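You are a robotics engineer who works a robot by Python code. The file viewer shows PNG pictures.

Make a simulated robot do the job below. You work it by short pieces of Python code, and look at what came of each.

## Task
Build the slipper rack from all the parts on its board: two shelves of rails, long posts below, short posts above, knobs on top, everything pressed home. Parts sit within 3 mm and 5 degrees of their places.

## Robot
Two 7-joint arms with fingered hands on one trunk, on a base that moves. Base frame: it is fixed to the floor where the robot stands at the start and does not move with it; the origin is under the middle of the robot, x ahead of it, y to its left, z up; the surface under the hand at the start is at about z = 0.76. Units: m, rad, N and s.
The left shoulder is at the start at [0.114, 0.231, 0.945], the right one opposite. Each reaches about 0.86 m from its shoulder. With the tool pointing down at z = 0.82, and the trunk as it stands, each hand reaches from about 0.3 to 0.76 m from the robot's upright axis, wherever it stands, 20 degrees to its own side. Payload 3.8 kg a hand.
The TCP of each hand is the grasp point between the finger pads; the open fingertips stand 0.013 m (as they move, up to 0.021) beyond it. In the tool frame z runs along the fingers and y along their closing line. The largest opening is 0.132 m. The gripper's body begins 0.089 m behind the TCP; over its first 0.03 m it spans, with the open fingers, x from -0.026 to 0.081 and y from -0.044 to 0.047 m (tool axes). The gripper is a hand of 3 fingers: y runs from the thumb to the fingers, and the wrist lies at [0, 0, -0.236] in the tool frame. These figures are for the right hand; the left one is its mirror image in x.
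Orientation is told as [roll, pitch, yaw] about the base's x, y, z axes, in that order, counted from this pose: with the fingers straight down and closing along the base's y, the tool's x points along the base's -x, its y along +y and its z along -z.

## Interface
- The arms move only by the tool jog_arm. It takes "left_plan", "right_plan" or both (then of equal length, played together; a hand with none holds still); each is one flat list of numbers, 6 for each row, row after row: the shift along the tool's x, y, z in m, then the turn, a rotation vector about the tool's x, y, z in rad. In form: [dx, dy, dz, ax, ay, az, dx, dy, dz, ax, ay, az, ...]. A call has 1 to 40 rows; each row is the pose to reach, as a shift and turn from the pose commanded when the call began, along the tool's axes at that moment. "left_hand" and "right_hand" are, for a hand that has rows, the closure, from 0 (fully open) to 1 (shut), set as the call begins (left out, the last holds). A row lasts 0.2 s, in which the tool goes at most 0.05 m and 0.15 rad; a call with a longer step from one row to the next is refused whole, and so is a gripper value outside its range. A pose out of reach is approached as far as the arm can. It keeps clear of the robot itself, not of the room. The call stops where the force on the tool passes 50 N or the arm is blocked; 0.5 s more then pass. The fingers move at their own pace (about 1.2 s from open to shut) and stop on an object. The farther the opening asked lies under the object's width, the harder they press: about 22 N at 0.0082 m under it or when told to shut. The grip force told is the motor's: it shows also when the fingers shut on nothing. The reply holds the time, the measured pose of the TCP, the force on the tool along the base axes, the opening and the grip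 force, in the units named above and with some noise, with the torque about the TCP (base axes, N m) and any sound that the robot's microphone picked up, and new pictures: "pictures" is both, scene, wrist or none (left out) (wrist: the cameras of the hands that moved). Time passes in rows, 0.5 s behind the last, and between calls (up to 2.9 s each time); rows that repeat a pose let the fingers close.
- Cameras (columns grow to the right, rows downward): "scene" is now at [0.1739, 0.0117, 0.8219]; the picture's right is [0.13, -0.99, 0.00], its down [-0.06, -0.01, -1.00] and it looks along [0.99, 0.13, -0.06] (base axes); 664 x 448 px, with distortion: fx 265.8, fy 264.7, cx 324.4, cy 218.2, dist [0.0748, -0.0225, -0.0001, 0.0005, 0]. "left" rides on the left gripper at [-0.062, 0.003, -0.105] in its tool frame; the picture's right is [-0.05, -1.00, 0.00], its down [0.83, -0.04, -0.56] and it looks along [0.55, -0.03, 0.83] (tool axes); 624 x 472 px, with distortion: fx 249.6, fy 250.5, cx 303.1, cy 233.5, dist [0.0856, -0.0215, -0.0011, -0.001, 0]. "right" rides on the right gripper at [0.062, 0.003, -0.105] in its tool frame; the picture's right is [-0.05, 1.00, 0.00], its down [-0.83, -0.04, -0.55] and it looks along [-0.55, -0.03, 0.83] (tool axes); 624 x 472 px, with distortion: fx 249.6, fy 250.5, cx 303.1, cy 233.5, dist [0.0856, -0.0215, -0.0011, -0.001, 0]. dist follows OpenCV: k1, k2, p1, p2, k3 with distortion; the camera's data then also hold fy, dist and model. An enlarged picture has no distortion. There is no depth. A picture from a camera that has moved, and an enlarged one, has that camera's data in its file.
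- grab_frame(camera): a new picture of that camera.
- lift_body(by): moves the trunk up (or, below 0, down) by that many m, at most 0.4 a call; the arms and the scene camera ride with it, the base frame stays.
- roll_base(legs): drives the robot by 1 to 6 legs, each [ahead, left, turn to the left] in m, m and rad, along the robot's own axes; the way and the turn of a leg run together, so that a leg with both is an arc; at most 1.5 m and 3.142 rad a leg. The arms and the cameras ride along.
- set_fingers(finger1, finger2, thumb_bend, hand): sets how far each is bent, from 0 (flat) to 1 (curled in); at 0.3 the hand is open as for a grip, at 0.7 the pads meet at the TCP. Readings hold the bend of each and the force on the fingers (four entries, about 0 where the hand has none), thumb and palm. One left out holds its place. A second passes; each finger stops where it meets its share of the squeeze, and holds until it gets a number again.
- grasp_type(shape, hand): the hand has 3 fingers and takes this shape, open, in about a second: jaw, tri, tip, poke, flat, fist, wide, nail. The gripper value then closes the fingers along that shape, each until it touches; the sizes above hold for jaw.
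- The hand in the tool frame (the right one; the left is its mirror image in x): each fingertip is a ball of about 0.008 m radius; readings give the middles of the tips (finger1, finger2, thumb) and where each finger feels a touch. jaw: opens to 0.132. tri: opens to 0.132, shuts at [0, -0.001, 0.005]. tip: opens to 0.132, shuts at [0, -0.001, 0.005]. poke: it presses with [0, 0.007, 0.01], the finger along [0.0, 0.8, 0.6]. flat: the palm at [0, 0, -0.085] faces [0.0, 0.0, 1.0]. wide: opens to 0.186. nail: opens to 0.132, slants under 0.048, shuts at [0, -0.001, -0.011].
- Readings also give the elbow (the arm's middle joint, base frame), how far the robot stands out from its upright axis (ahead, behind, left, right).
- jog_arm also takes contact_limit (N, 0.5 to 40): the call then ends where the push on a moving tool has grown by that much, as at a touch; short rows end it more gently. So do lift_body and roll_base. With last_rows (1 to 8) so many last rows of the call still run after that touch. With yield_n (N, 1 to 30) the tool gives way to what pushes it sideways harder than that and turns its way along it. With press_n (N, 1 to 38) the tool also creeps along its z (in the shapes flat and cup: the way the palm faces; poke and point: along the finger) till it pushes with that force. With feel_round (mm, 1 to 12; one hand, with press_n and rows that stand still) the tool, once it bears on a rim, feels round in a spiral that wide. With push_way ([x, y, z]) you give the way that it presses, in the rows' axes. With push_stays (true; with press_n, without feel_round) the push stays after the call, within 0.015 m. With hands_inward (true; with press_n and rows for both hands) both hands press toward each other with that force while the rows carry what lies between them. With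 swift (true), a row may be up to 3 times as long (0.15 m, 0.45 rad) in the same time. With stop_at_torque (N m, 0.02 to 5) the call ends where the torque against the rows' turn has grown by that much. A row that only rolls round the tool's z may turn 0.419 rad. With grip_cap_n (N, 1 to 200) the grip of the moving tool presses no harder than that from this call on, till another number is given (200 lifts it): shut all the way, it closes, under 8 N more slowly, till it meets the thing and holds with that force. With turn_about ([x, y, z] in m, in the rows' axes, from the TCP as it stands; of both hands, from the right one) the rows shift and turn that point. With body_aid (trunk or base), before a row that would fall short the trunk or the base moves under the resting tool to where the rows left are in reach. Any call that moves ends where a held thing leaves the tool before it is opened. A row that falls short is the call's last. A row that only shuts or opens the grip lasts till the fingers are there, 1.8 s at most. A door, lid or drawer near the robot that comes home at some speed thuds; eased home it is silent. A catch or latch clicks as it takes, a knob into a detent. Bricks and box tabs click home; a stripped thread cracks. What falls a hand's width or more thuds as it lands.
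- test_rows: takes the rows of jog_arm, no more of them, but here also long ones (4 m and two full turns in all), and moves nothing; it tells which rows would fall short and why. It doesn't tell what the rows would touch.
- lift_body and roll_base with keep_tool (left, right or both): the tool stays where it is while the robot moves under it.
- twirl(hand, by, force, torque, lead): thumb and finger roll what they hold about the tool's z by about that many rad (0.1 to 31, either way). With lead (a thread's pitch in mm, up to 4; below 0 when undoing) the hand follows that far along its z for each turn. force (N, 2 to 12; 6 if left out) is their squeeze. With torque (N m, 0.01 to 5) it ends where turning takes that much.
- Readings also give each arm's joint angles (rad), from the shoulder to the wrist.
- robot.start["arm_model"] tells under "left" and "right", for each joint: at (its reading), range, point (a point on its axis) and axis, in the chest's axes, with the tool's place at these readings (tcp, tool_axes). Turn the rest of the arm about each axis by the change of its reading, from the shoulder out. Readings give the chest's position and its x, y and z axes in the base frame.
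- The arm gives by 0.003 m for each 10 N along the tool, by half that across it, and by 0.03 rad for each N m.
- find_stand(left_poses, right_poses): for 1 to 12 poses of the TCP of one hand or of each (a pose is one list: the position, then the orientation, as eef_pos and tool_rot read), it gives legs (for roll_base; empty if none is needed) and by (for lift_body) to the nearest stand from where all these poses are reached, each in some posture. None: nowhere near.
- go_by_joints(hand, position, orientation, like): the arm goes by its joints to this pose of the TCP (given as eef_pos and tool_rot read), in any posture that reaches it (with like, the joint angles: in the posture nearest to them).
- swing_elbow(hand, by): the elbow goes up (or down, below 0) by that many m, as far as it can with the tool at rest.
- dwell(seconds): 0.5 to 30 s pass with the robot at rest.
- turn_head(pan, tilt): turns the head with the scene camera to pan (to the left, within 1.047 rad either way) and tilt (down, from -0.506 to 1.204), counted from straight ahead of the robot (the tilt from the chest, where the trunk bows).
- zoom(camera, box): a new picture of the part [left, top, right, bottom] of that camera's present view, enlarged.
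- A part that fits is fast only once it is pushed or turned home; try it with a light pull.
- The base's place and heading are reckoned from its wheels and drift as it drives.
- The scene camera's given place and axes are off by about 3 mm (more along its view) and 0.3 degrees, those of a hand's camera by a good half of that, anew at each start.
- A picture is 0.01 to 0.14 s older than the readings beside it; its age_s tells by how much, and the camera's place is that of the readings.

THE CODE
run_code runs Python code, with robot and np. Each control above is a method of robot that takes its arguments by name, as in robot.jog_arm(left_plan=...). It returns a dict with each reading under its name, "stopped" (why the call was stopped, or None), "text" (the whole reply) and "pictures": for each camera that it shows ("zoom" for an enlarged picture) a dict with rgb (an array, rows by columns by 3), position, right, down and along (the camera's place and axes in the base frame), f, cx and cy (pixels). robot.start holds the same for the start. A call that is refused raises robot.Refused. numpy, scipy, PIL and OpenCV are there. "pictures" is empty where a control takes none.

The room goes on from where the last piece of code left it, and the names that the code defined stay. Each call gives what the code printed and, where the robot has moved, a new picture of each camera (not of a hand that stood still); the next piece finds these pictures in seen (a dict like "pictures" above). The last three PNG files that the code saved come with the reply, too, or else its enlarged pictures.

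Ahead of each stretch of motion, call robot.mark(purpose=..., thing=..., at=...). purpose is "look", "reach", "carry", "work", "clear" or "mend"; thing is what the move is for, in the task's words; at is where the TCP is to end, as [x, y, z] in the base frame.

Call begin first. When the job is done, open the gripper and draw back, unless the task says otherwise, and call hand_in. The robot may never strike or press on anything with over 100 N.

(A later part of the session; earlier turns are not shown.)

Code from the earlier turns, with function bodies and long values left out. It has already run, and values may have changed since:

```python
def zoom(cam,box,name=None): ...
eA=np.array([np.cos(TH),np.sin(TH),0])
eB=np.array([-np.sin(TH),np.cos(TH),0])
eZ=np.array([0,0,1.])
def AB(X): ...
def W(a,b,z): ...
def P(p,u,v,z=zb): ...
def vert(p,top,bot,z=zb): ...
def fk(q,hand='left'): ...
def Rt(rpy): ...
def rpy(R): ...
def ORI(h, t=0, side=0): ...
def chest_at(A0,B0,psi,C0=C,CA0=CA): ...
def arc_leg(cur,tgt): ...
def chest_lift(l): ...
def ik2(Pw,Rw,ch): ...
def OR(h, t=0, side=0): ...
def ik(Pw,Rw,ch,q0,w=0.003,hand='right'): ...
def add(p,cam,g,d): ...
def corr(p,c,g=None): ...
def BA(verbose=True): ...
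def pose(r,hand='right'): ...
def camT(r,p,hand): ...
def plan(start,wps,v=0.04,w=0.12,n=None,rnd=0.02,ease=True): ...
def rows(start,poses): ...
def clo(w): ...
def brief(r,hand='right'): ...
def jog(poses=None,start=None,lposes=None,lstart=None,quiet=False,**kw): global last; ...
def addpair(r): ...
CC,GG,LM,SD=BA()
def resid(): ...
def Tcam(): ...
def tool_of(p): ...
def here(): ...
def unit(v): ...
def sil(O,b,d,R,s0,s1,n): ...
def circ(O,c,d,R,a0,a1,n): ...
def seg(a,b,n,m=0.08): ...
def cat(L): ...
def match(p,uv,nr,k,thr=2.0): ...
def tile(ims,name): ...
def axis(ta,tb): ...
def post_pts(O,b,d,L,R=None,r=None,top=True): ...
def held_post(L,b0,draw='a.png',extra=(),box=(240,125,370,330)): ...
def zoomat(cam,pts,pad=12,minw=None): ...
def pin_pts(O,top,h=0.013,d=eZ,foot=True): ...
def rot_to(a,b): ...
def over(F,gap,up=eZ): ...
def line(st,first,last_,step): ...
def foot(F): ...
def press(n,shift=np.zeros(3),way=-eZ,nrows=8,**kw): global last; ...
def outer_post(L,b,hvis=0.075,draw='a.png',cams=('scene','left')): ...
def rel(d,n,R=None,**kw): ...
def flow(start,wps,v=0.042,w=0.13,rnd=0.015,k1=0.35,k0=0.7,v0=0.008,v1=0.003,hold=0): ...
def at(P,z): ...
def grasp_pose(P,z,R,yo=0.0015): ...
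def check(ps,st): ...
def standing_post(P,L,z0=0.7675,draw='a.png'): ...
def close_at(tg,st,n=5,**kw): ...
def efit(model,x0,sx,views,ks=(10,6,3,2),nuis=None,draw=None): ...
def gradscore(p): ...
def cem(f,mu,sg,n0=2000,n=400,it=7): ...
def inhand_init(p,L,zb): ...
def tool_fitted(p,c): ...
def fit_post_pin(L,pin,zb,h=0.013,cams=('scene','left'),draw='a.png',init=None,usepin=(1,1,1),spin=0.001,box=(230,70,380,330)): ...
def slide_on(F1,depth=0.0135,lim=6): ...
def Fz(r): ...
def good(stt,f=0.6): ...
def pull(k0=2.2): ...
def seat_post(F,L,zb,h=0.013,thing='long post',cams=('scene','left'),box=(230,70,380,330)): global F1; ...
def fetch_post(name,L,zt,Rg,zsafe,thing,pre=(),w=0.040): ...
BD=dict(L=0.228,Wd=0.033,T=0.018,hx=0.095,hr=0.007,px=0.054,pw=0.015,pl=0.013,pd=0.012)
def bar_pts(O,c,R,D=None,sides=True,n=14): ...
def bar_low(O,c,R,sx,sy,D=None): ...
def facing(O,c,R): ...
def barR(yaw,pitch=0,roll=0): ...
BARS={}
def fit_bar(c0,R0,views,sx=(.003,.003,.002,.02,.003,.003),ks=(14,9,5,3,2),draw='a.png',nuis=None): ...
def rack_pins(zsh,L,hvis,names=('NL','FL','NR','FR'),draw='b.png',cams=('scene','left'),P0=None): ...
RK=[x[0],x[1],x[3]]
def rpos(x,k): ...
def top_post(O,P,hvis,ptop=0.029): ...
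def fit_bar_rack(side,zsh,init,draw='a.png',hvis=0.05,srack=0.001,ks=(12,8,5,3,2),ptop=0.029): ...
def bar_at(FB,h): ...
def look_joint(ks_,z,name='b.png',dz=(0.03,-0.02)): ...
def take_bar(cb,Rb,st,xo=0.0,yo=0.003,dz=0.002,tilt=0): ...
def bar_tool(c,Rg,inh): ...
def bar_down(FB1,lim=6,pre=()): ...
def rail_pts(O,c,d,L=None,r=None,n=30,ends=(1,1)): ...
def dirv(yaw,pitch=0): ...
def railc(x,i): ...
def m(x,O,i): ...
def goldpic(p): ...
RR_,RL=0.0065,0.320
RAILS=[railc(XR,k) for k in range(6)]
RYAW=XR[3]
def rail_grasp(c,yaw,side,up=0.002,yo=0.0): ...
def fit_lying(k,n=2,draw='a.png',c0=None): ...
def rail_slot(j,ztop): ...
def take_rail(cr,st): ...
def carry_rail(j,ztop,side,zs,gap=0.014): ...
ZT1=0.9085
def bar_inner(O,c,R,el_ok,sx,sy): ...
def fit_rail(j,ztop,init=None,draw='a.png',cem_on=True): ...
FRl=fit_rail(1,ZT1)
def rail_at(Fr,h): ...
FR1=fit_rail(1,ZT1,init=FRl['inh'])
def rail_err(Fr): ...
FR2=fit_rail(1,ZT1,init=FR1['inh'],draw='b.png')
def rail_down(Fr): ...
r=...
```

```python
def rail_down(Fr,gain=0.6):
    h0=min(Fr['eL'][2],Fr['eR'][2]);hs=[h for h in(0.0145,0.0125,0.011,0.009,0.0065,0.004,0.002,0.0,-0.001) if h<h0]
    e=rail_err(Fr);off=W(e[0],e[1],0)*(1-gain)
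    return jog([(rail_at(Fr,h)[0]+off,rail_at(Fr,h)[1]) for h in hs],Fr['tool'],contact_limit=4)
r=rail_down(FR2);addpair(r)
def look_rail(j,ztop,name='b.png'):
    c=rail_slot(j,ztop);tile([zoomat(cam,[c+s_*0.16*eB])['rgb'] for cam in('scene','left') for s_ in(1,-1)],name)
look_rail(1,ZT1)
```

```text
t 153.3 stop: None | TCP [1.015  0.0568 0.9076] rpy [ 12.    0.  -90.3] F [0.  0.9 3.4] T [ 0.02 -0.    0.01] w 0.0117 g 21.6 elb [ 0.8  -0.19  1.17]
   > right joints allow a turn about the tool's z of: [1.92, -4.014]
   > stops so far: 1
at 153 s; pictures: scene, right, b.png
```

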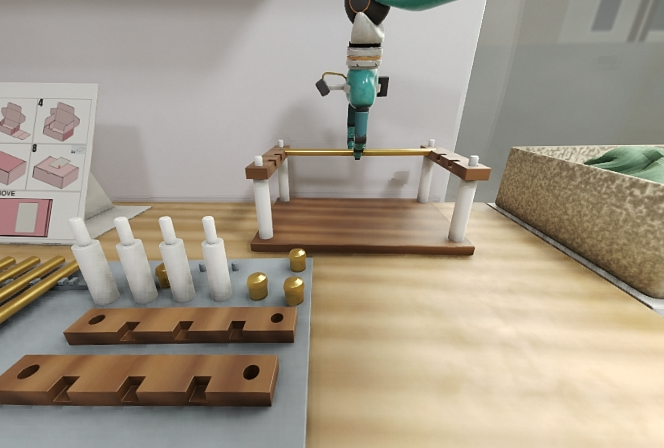

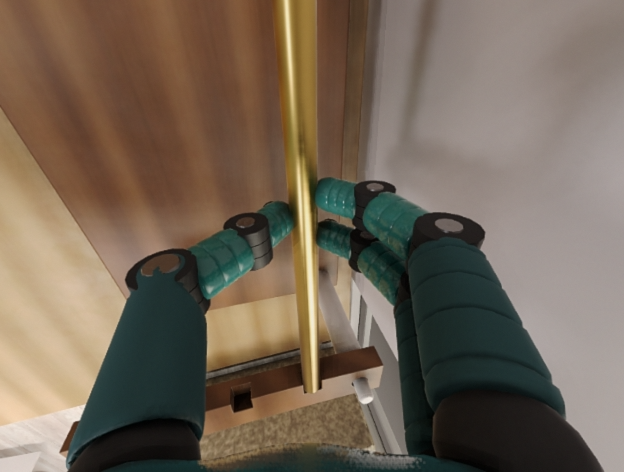

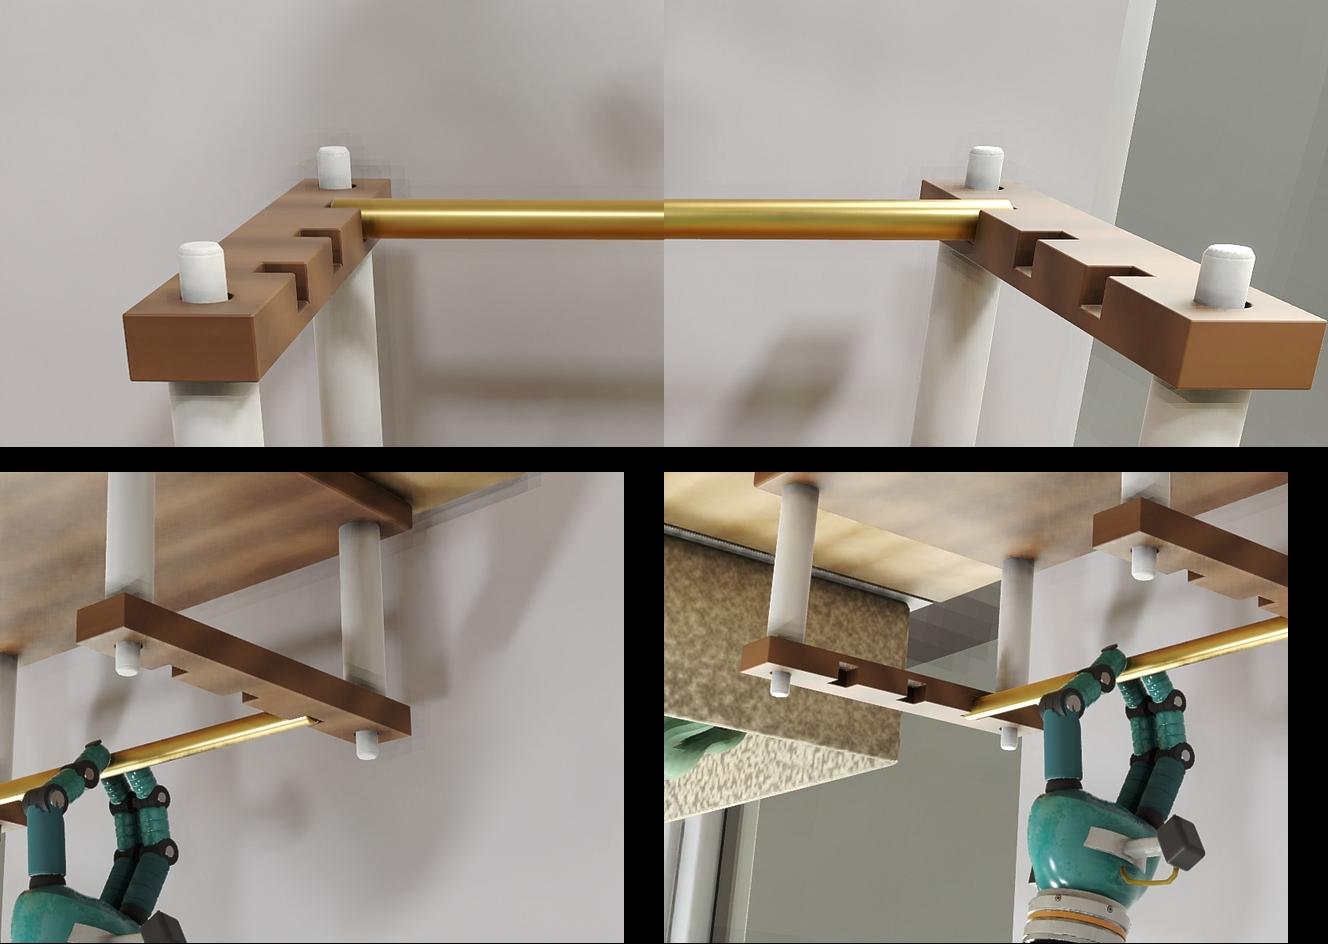

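```python
c3,y3=BARS[3];cp=c3+barR(y3)@np.array([-0.055,0.012,-0.006])
p=zoomat('scene',[cp],minw=90);p2=zoomat('scene',[BARS[4][0]+barR(BARS[4][1])@np.array([-0.055,0.012,-0.006])],minw=90)
def mp(x,O,i):
    c,R=W(*x[:3]),barR(x[3]);P=lambda a,b,z=0:c+R@np.array([a,b,z]);w=BD['Wd']/2;a0,a1=-0.055-x[6]/2,-0.055+x[6]/2
    return cat([seg(P(-0.09,w),P(a0,w),10),seg(P(a1,w),P(-0.02,w),10),seg(P(-0.09,w,-x[5]),P(-0.02,w,-x[5]),16),seg(P(a0,w,-x[4]),P(a1,w,-x[4]),10,.15),seg(P(a0,w),P(a0,w,-x[4]),6,.2),seg(P(a1,w),P(a1,w,-x[4]),6,.2),seg(P(a0,w-.013),P(a1,w-.013),8,.15),seg(P(a0,w-.013,-x[4]),P(a1,w-.013,-x[4]),8,.25)])
x,sd,stt,cs=efit(mp,np.r_[AB(c3),y3,0.012,0.0178,0.015],[.002,.002,.0005,.005,.001,.001,.001],[(p,'scene')],ks=(14,8,5,3),draw='a.png');print(x,sd,stt)
FR3=fit_rail(1,ZT1,init=FR1['inh'],draw='b.png');print('rail centre under bar top mm',(FR3['x'][7]-FR3['x'][2])*1000)
```

```text
[0.6073 0.2745 0.7847 1.5684 0.0113 0.0183 0.0136] [0.0009 0.0008 0.0005 0.0015 0.0001 0.0001 0.0001] ['59/74']
end-pocket mm: left [-0.25 -1.37  0.2 ] right [-1.01  0.81  1.15] ['96/163', '121/153', '102/153', '111/129', '125/153'] room 2.17 hand err [ 1.  -1.1  0.2]
rail centre under bar top mm 4.82762537377901
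at 153 s; pictures: a.png, b.png
```

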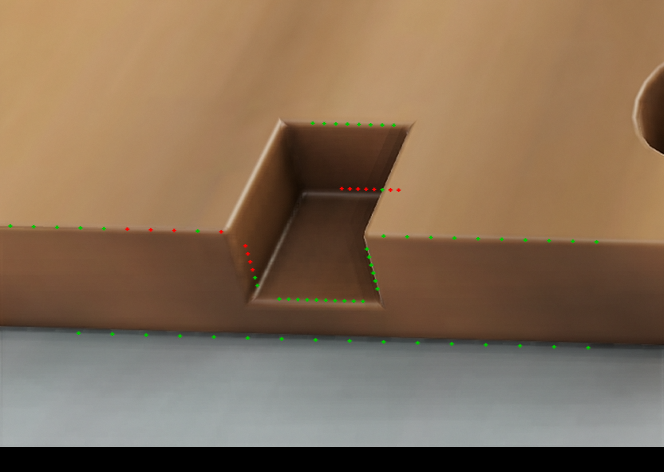

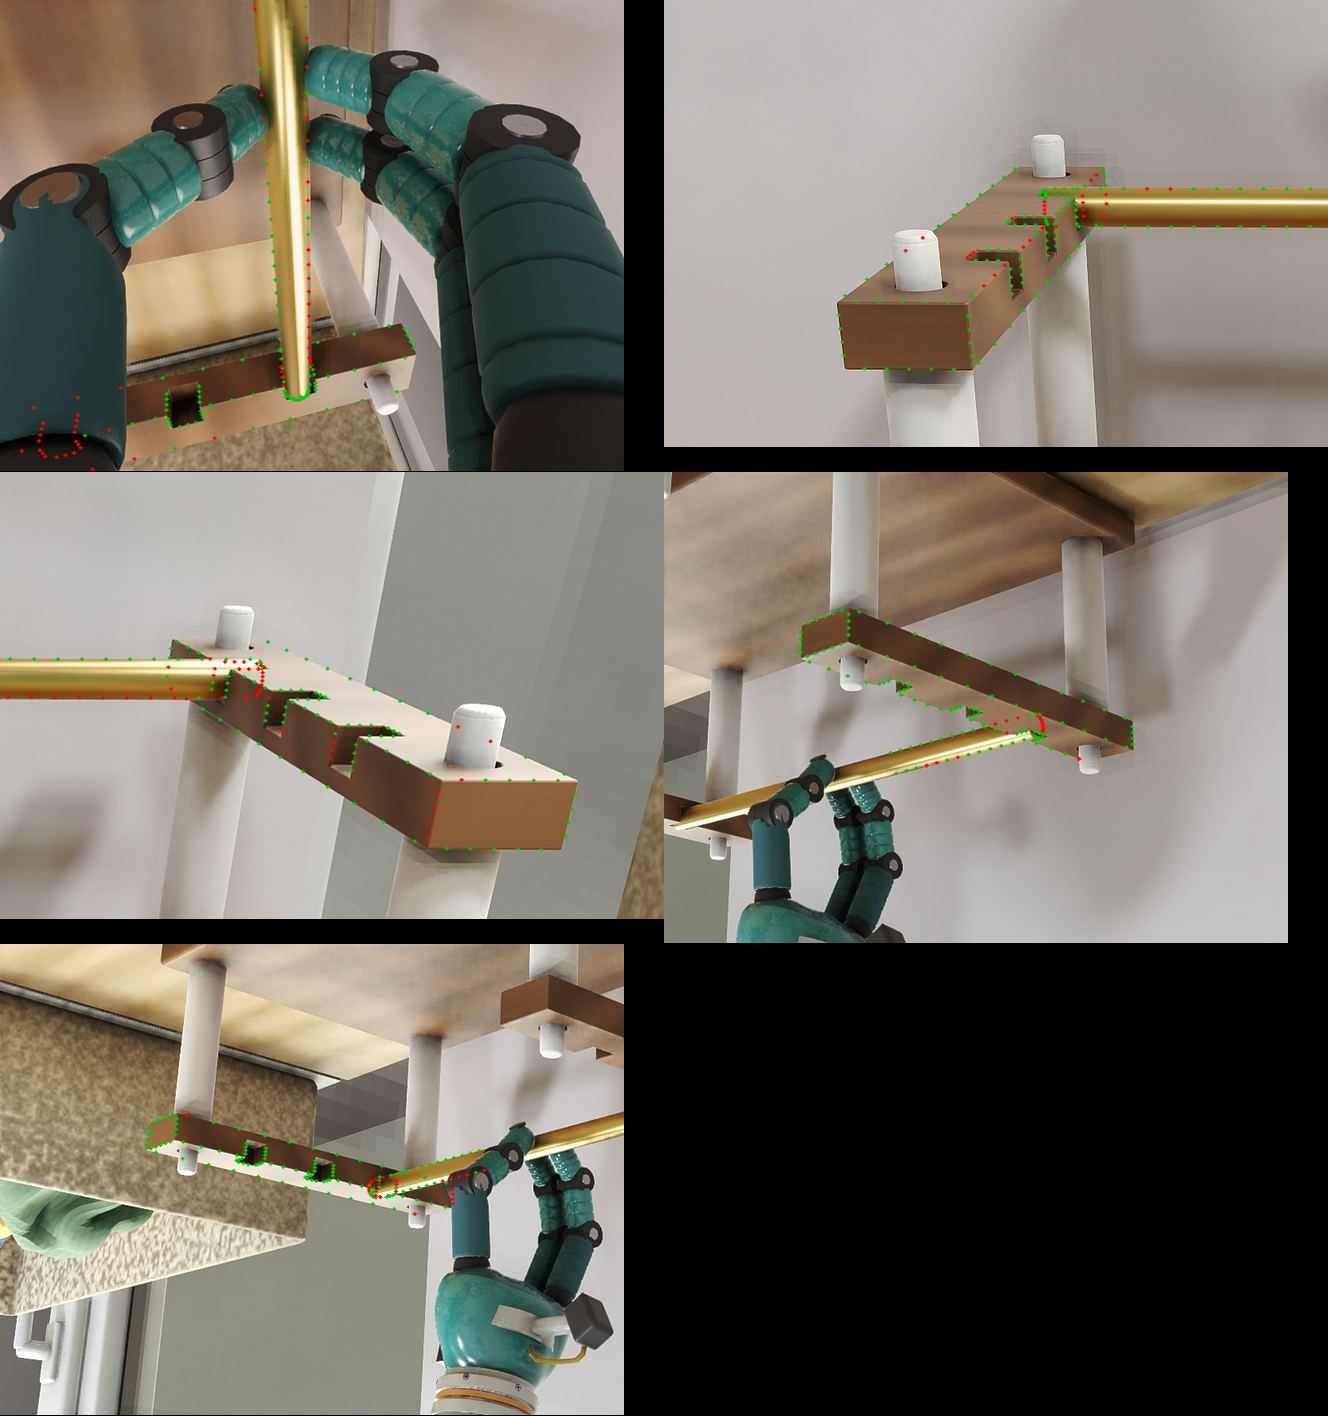

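```python
r=press(14,nrows=6);print(r['right_fingertips'])
FR3=fit_rail(1,ZT1,init=FR1['inh'],draw='b.png');print('rail centre under bar top mm',(FR3['x'][7]-FR3['x'][2])*1000,FR3['inh'])
look_rail(1,ZT1)
```

```text
t 154.7 stop: None | TCP [1.0162 0.0573 0.9077] rpy [ 12.4   0.3 -90.2] F [ 0.2 -0.6 13.9] T [-0.04 -0.01  0.02] w 0.0121 g 21.8 elb [ 0.8  -0.19  1.17]
   > right joints allow a turn about the tool's z of: [1.92, -4.014]
   > stops so far: 1
   mean F [-0.44, 0.02, 10.61] moved mm [1.2 1.  0.2] fingers [10.6, 11.8, 0.0, 0.0, 20.9, 0.0]
[[0.0119, 0.0123, 0.0032], [-0.0127, 0.0123, 0.0036], [-0.0003, -0.0131, 0.0031]]
end-pocket mm: left [ 0.12 -0.39  0.05] right [-1.01  1.85  1.26] ['98/163', '105/153', '102/153', '111/129', '121/153'] room 2.22 hand err [ 1.7 -0.5  1.1]
rail centre under bar top mm 4.842521981184955 (array([0.0023, 0.0009, 0.0026]), array([0.9999, 0.0085, 0.0122]))
at 155 s; pictures: scene, b.png
```

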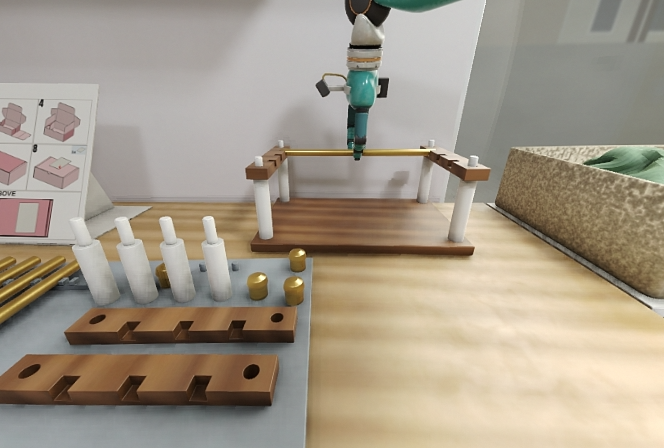

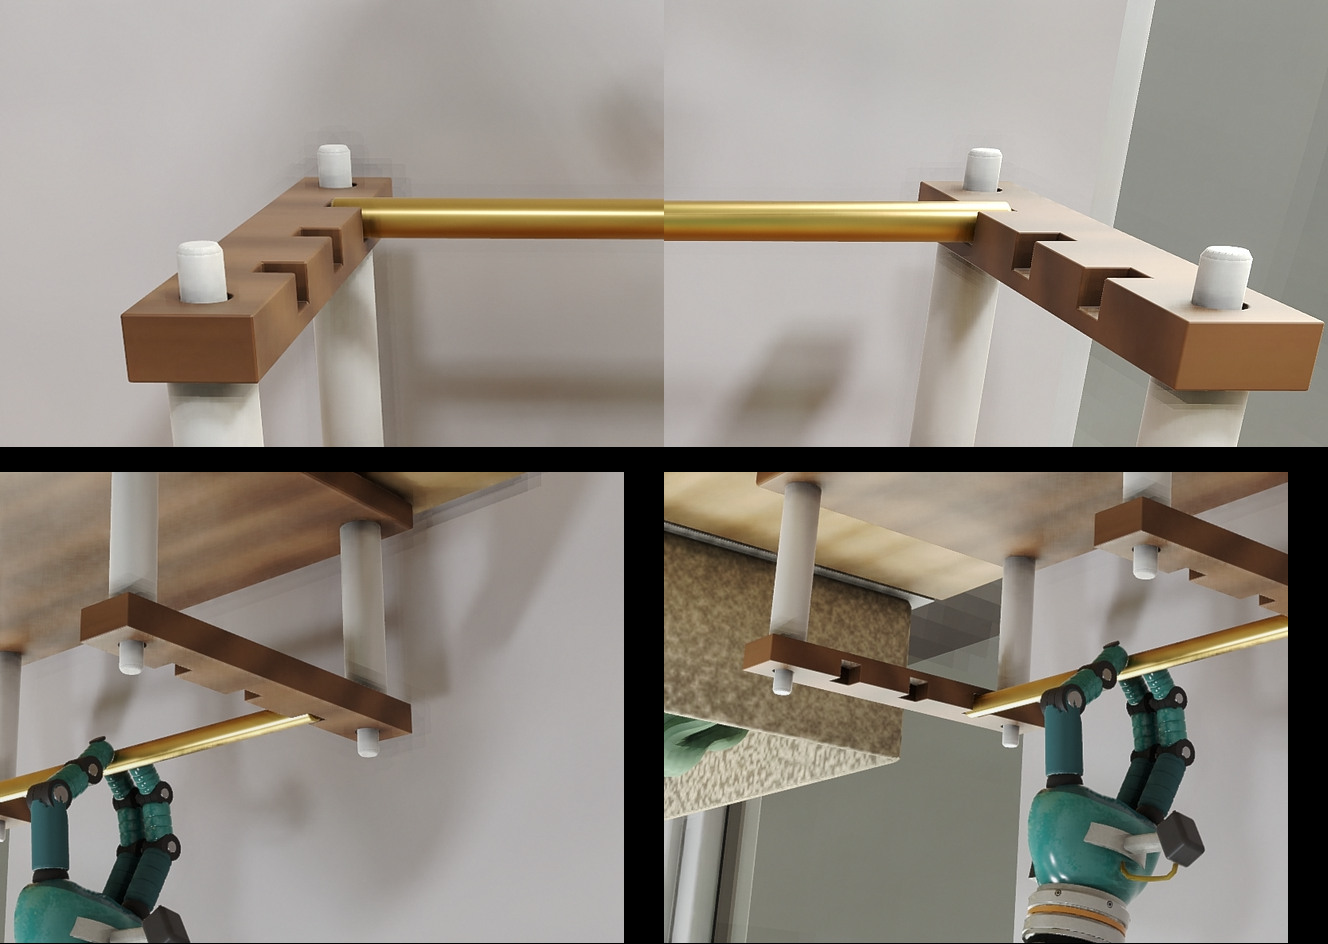

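```python
t,R=here();st0=(t-0.007*eZ,R)
r=jog([(t-0.002*eZ,R),(t-R[:,2]*0.003,R),(t-R[:,2]*0.0072,R),(t-R[:,2]*0.0072,R)],st0,right_hand=clo(0.016))
p=zoom('right',[230,150,400,280],'a.png');print(AB(here()[0]-t)*1000,r['right_fingertips'])
```

```text
t 156.0 stop: None | TCP [1.0148 0.0565 0.9127] rpy [ 12.    0.1 -90.2] F [-0.5  0.3 -0.3] T [ 0.    0.   -0.01] w 0.0165 g 0.1 elb [ 0.8  -0.18  1.18]
   > right joints allow a turn about the tool's z of: [1.92, -4.014]
   > stops so far: 1
[-1.4254 -2.0184  6.02  ] [[0.0116, 0.0143, 0.0037], [-0.0119, 0.0152, 0.0053], [0.0, -0.0167, 0.0026]]
at 156 s; pictures: scene, right, a.png
```

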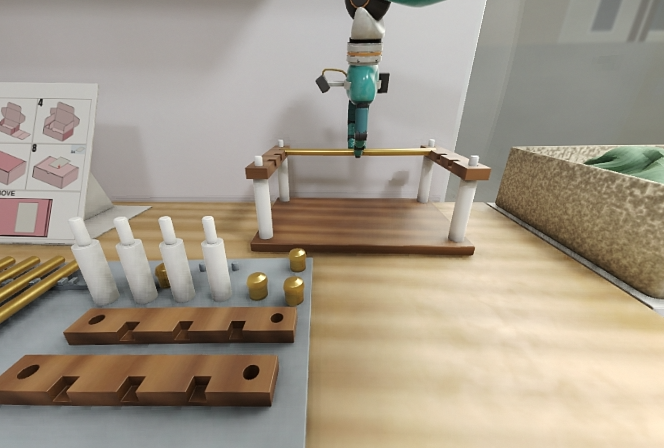

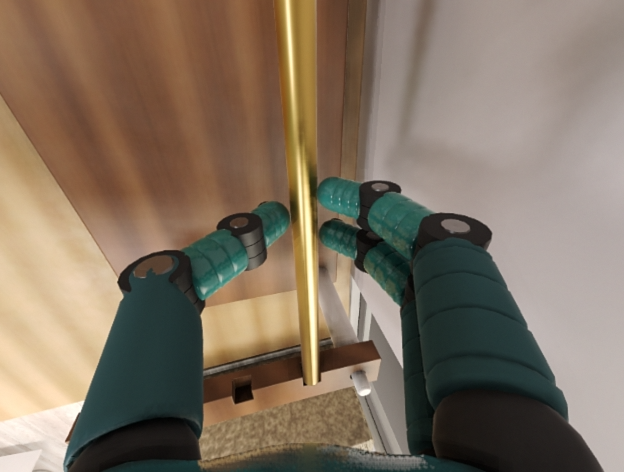

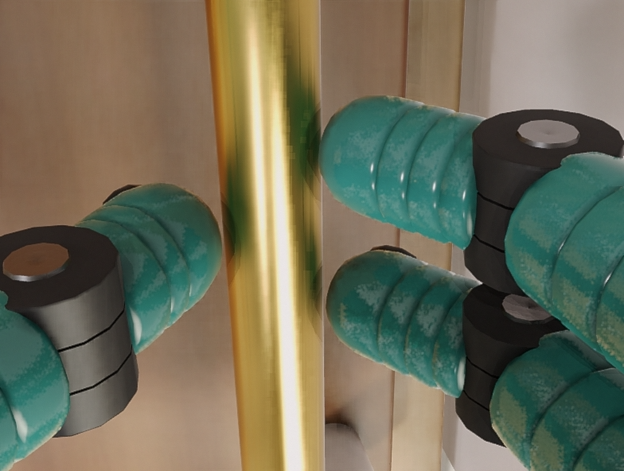

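```python
t,R=here()
r=jog([(t-R[:,2]*0.0025,R)]*3,(t,R),right_hand=1.0);print(r['right_fingertips'],r['right_finger forces'])
r=press(33,nrows=8);print(r['right_fingertips'])
look_rail(1,ZT1)
```

```text
t 157.1 stop: None | TCP [1.0135 0.0564 0.9153] rpy [ 12.    0.1 -90.2] F [-0.7 -0.   1.2] T [-0.04 -0.01 -0.01] w 0.0084 g 4.5 elb [ 0.8  -0.19  1.18]
   > right joints allow a turn about the tool's z of: [1.92, -4.014]
   > stops so far: 1
[[0.0121, 0.0125, 0.0049], [-0.0125, 0.0106, 0.0048], [0.0003, -0.011, 0.0024]] [2.0, 1.7, 0.0, 0.0, 3.5, 0.0]
t 158.9 stop: stopped in row 7 (right hand): the held thing left the tool; the commanded pose is now the measured one | TCP [1.0148 0.055  0.8934] rpy [ 12.   -0.1 -90.4] F [-0.  -1.2 -0.5] T [-0.01  0.01  0.02] w 0.0001 g 12.4 elb [ 0.8  -0.18  1.17]
   > right joints allow a turn about the tool's z of: [1.745, -4.014]
   > stops so far: 1
   > stopped in row 7 (right hand): the held thing left the tool; the commanded pose is now the measured one
   mean F [-0.18, -0.33, 9.32] moved mm [  0.8   0.1 -22. ] fingers [0.0, 0.5, 0.0, 0.0, 0.5, 0.1]
[[0.0121, 0.0098, 0.0053], [-0.0118, 0.0068, 0.0066], [-0.0004, -0.006, 0.0047]]
at 159 s; pictures: scene, right, b.png
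```

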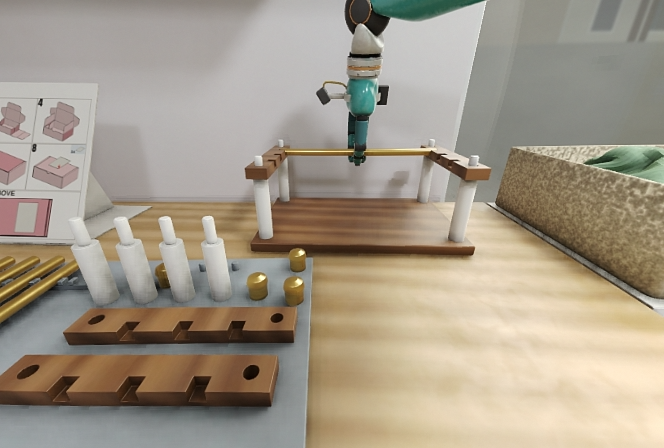

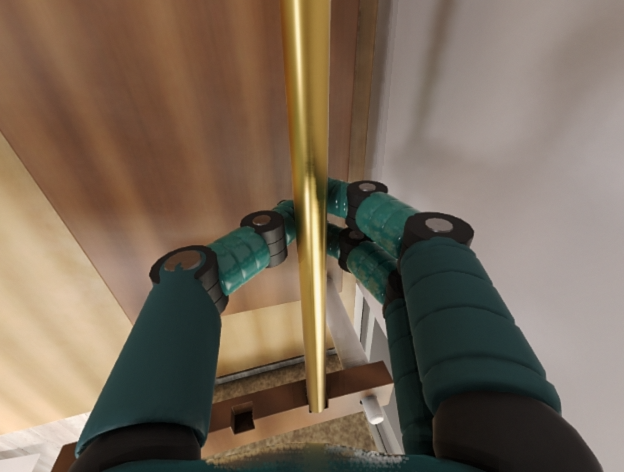

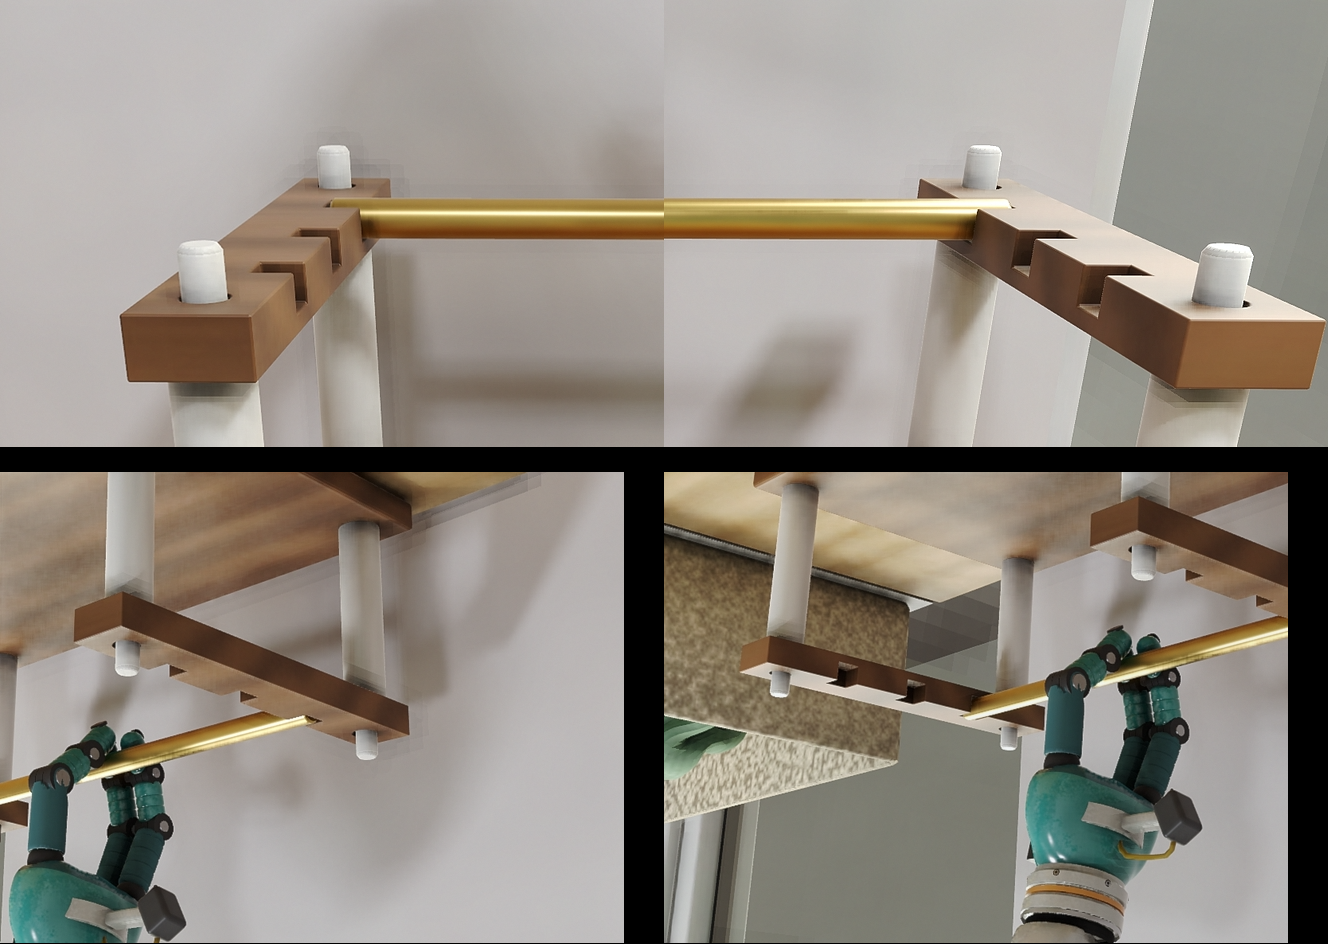

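```python
def to_rail(k,side,zs,hold=2,st=None,n=2):
    st=st or here();g=rail_grasp(RAILS[k],RYAW,side);hov=(g[0]+0.026*eZ,g[1])
    ps=[st]*hold+flow(st,[(at(st[0],zs),st[1]),(at(hov[0],max(0.94,zs-0.06))+W(0.04,-0.03,0),g[1]),hov],rnd=0.018,hold=1);print(len(ps));check(ps+[g],st)
    robot.mark(purpose='reach',thing='rail',at=list(g[0]))
    r=jog(ps,st,right_hand=clo(0.023));addpair(r)
    cr,yr,st=fit_lying(k,n=n,draw='c.png')
    g=rail_grasp(at(cr,0.783),yr,side,up=0.0003,yo=0.0008)
    r=jog(flow(st,[g],v=0.007,v1=0.002),st,contact_limit=5);addpair(r);print(r['right_finger forces'])
    cr,yr,st=fit_lying(k,n=n,c0=cr,draw='c.png');e=st[1].T@(cr-st[0])
    if abs(e[1])>0.005 or not 0.002<e[2]<0.009: raise RuntimeError('look')
    return cr,st
cr,st=to_rail(1,12,0.96)
take_rail(cr,st)
carry_rail(0,ZT1,12,0.96,gap=0.010)
FRl=fit_rail(0,ZT1);print(FRl['inh'])
```

```text
26
t 164.8 stop: None | TCP [0.6319 0.4666 0.8148] rpy [12.  -0.2  2.2] F [-1.1  0.1  0.2] T [0.   0.   0.03] w 0.0225 g 0.0 elb [0.72 0.13 1.08]
   > right joints allow a turn about the tool's z of: [3.491, -3.316]
   > stops so far: 1
rail [0.6306 0.4699 0.7838 0.0431] [0.003  0.0002 0.0006 0.0013] ['65/127'] in tool [-0.0006 -0.0035  0.0296]
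t 166.3 stop: None | TCP [0.6303 0.4685 0.7886] rpy [11.9 -0.1  2.7] F [-1.1 -0.4  0.3] T [-0.02 -0.04 -0.01] w 0.0225 g 0.1 elb [0.71 0.14 1.07]
   > right joints allow a turn about the tool's z of: [3.491, -3.316]
   > stops so far: 1
[0.0, 0.0, 0.1, 0.0, 0.0, 0.1]
rail [0.6307 0.4691 0.7854 0.0444] [0.003  0.0002 0.0004 0.0011] ['68/127'] in tool [-0.     -0.      0.0032]
t 167.6 stop: None | TCP [0.6305 0.4694 0.7902] rpy [11.9  0.   2.7] F [-0.2  0.  -0.6] T [-0.01  0.01  0.  ] w 0.0092 g 22.4 elb [0.71 0.14 1.07]
   > right joints allow a turn about the tool's z of: [3.491, -3.316]
   > stops so far: 1
   tips [[0.0115, 0.0115, 0.0052], [-0.0121, 0.0118, 0.0051], [-0.0003, -0.0122, 0.0047]] [8.5, 10.1, 0.0, 0.0, 19.3, 0.0]
23
t 172.4 stop: None | TCP [0.9591 0.06   0.9292] rpy [ 11.9   0.1 -90.4] F [-0.3 -0.1 -0.8] T [ 0.   -0.03  0.  ] w 0.0093 g 21.9 elb [ 0.79 -0.21  1.18]
   > right joints allow a turn about the tool's z of: [1.745, -4.189]
   > stops so far: 1
[[0.0115, 0.0115, 0.0052], [-0.0121, 0.0118, 0.0051], [-0.0003, -0.0122, 0.0047]] [10.5, 10.6, 0.0, 0.0, 21.3, 0.0]
end-pocket mm: left [ 1.88 -1.29 18.92] right [-0.81  0.93 19.76] ['107/163', '101/153', '99/153', '120/129', '121/153'] room 2.19 hand err [ 1.  -1.1  0.5]
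(array([-0.0003,  0.0006,  0.0063]), array([1.    , 0.0069, 0.0036]))
at 172 s; pictures: scene, right, c.png, a.png
```

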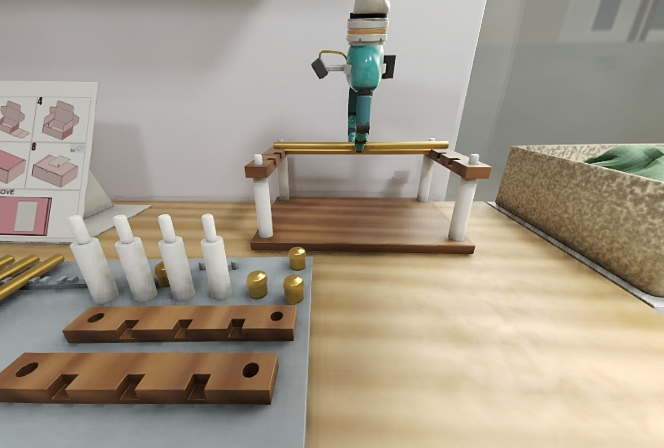

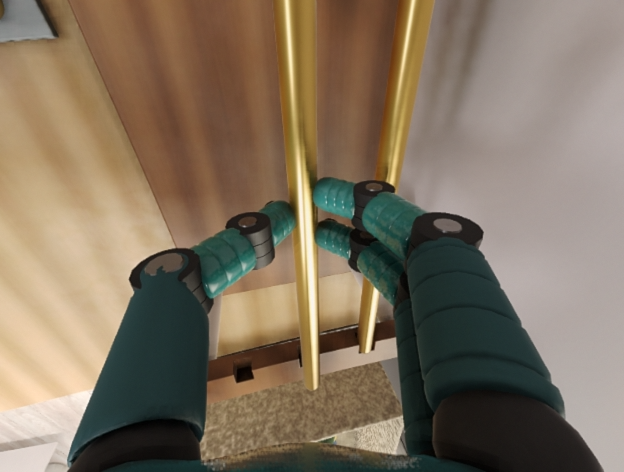

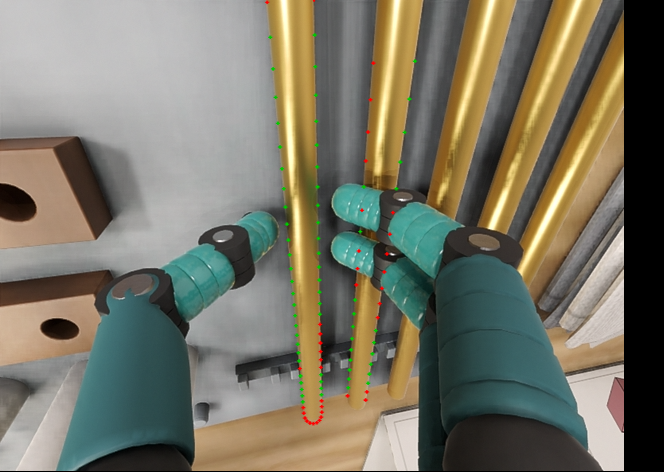

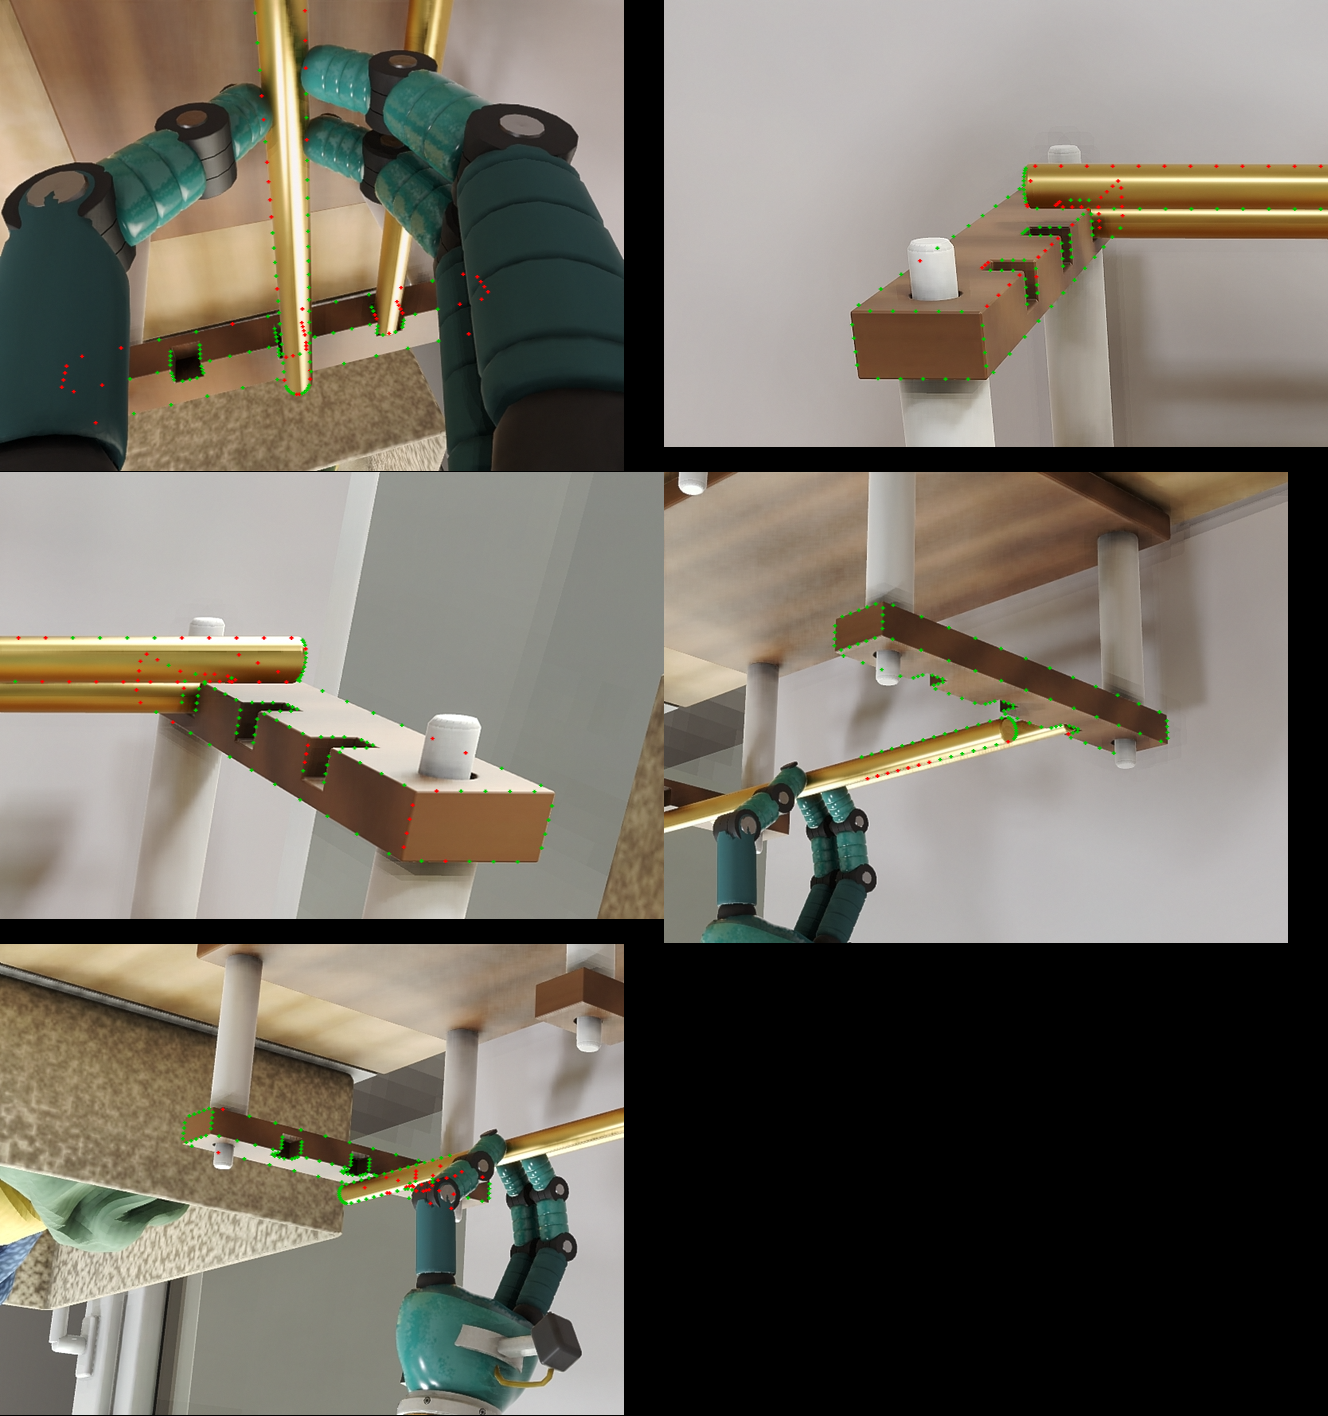

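```python
def lay_rail(Fr,j,ztop):
    robot.mark(purpose='work',thing='rail',at=list(rail_at(Fr,0)[0]))
    h0=min(Fr['eL'][2],Fr['eR'][2])
    r=jog([rail_at(Fr,(h0+0.0145)/2),rail_at(Fr,0.0148),rail_at(Fr,0.0145),rail_at(Fr,0.0145)],Fr['tool'])
    F2=fit_rail(j,ztop,init=Fr['inh'],draw='a.png')
    if abs(rail_err(F2)[1])>0.0016:
        r=jog([rail_at(F2,0.0142)]*2,F2['tool']);F2=fit_rail(j,ztop,init=Fr['inh'],draw='a.png')
    r=rail_down(F2,0.7);addpair(r)
    F3=fit_rail(j,ztop,init=Fr['inh'],draw=None);look_rail(j,ztop)
    if max(F3['eL'][2],F3['eR'][2])<0.003:
        r=press(13,nrows=4);return True
    return False
print(lay_rail(FRl,0,ZT1))
```

```text
t 173.3 stop: None | TCP [0.9599 0.0601 0.9253] rpy [ 11.8   0.1 -89.9] F [-0.5  1.6 -0.7] T [-0.01  0.02  0.02] w 0.0093 g 22.5 elb [ 0.79 -0.21  1.18]
   > right joints allow a turn about the tool's z of: [1.745, -4.189]
   > stops so far: 1
end-pocket mm: left [-0.65 -0.9  14.92] right [-0.44  1.31 15.27] ['110/163', '108/153', '101/153', '121/129', '129/153'] room 2.21 hand err [ 1.4 -0.9  2. ]
t 175.3 stop: None | TCP [0.9609 0.0602 0.91  ] rpy [ 11.9   0.1 -89.9] F [-0.3  0.4  2.9] T [ 0.01 -0.01 -0.01] w 0.0096 g 22.4 elb [ 0.79 -0.21  1.18]
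   > right joints allow a turn about the tool's z of: [1.745, -4.189]
   > stops so far: 1
end-pocket mm: left [ 0.92 -0.78 -0.15] right [-0.45  1.54  1.18] ['117/163', '103/153', '91/153', '113/129', '109/153'] room 2.31 hand err [ 1.  -0.8  1.5]
t 176.3 stop: None | TCP [0.9593 0.0599 0.9097] rpy [ 12.    0.2 -90. ] F [-0.2 -1.8 13.1] T [-0.01 -0.01 -0.01] w 0.0101 g 22.1 elb [ 0.79 -0.21  1.18]
   > right joints allow a turn about the tool's z of: [1.571, -4.189]
   > stops so far: 1
   mean F [-0.95, -0.7, 9.67] moved mm [-0.8 -0.1 -0.8] fingers [12.5, 13.0, 0.1, 0.1, 24.0, 0.0]
True
at 176 s; pictures: scene, right, a.png, b.png
```

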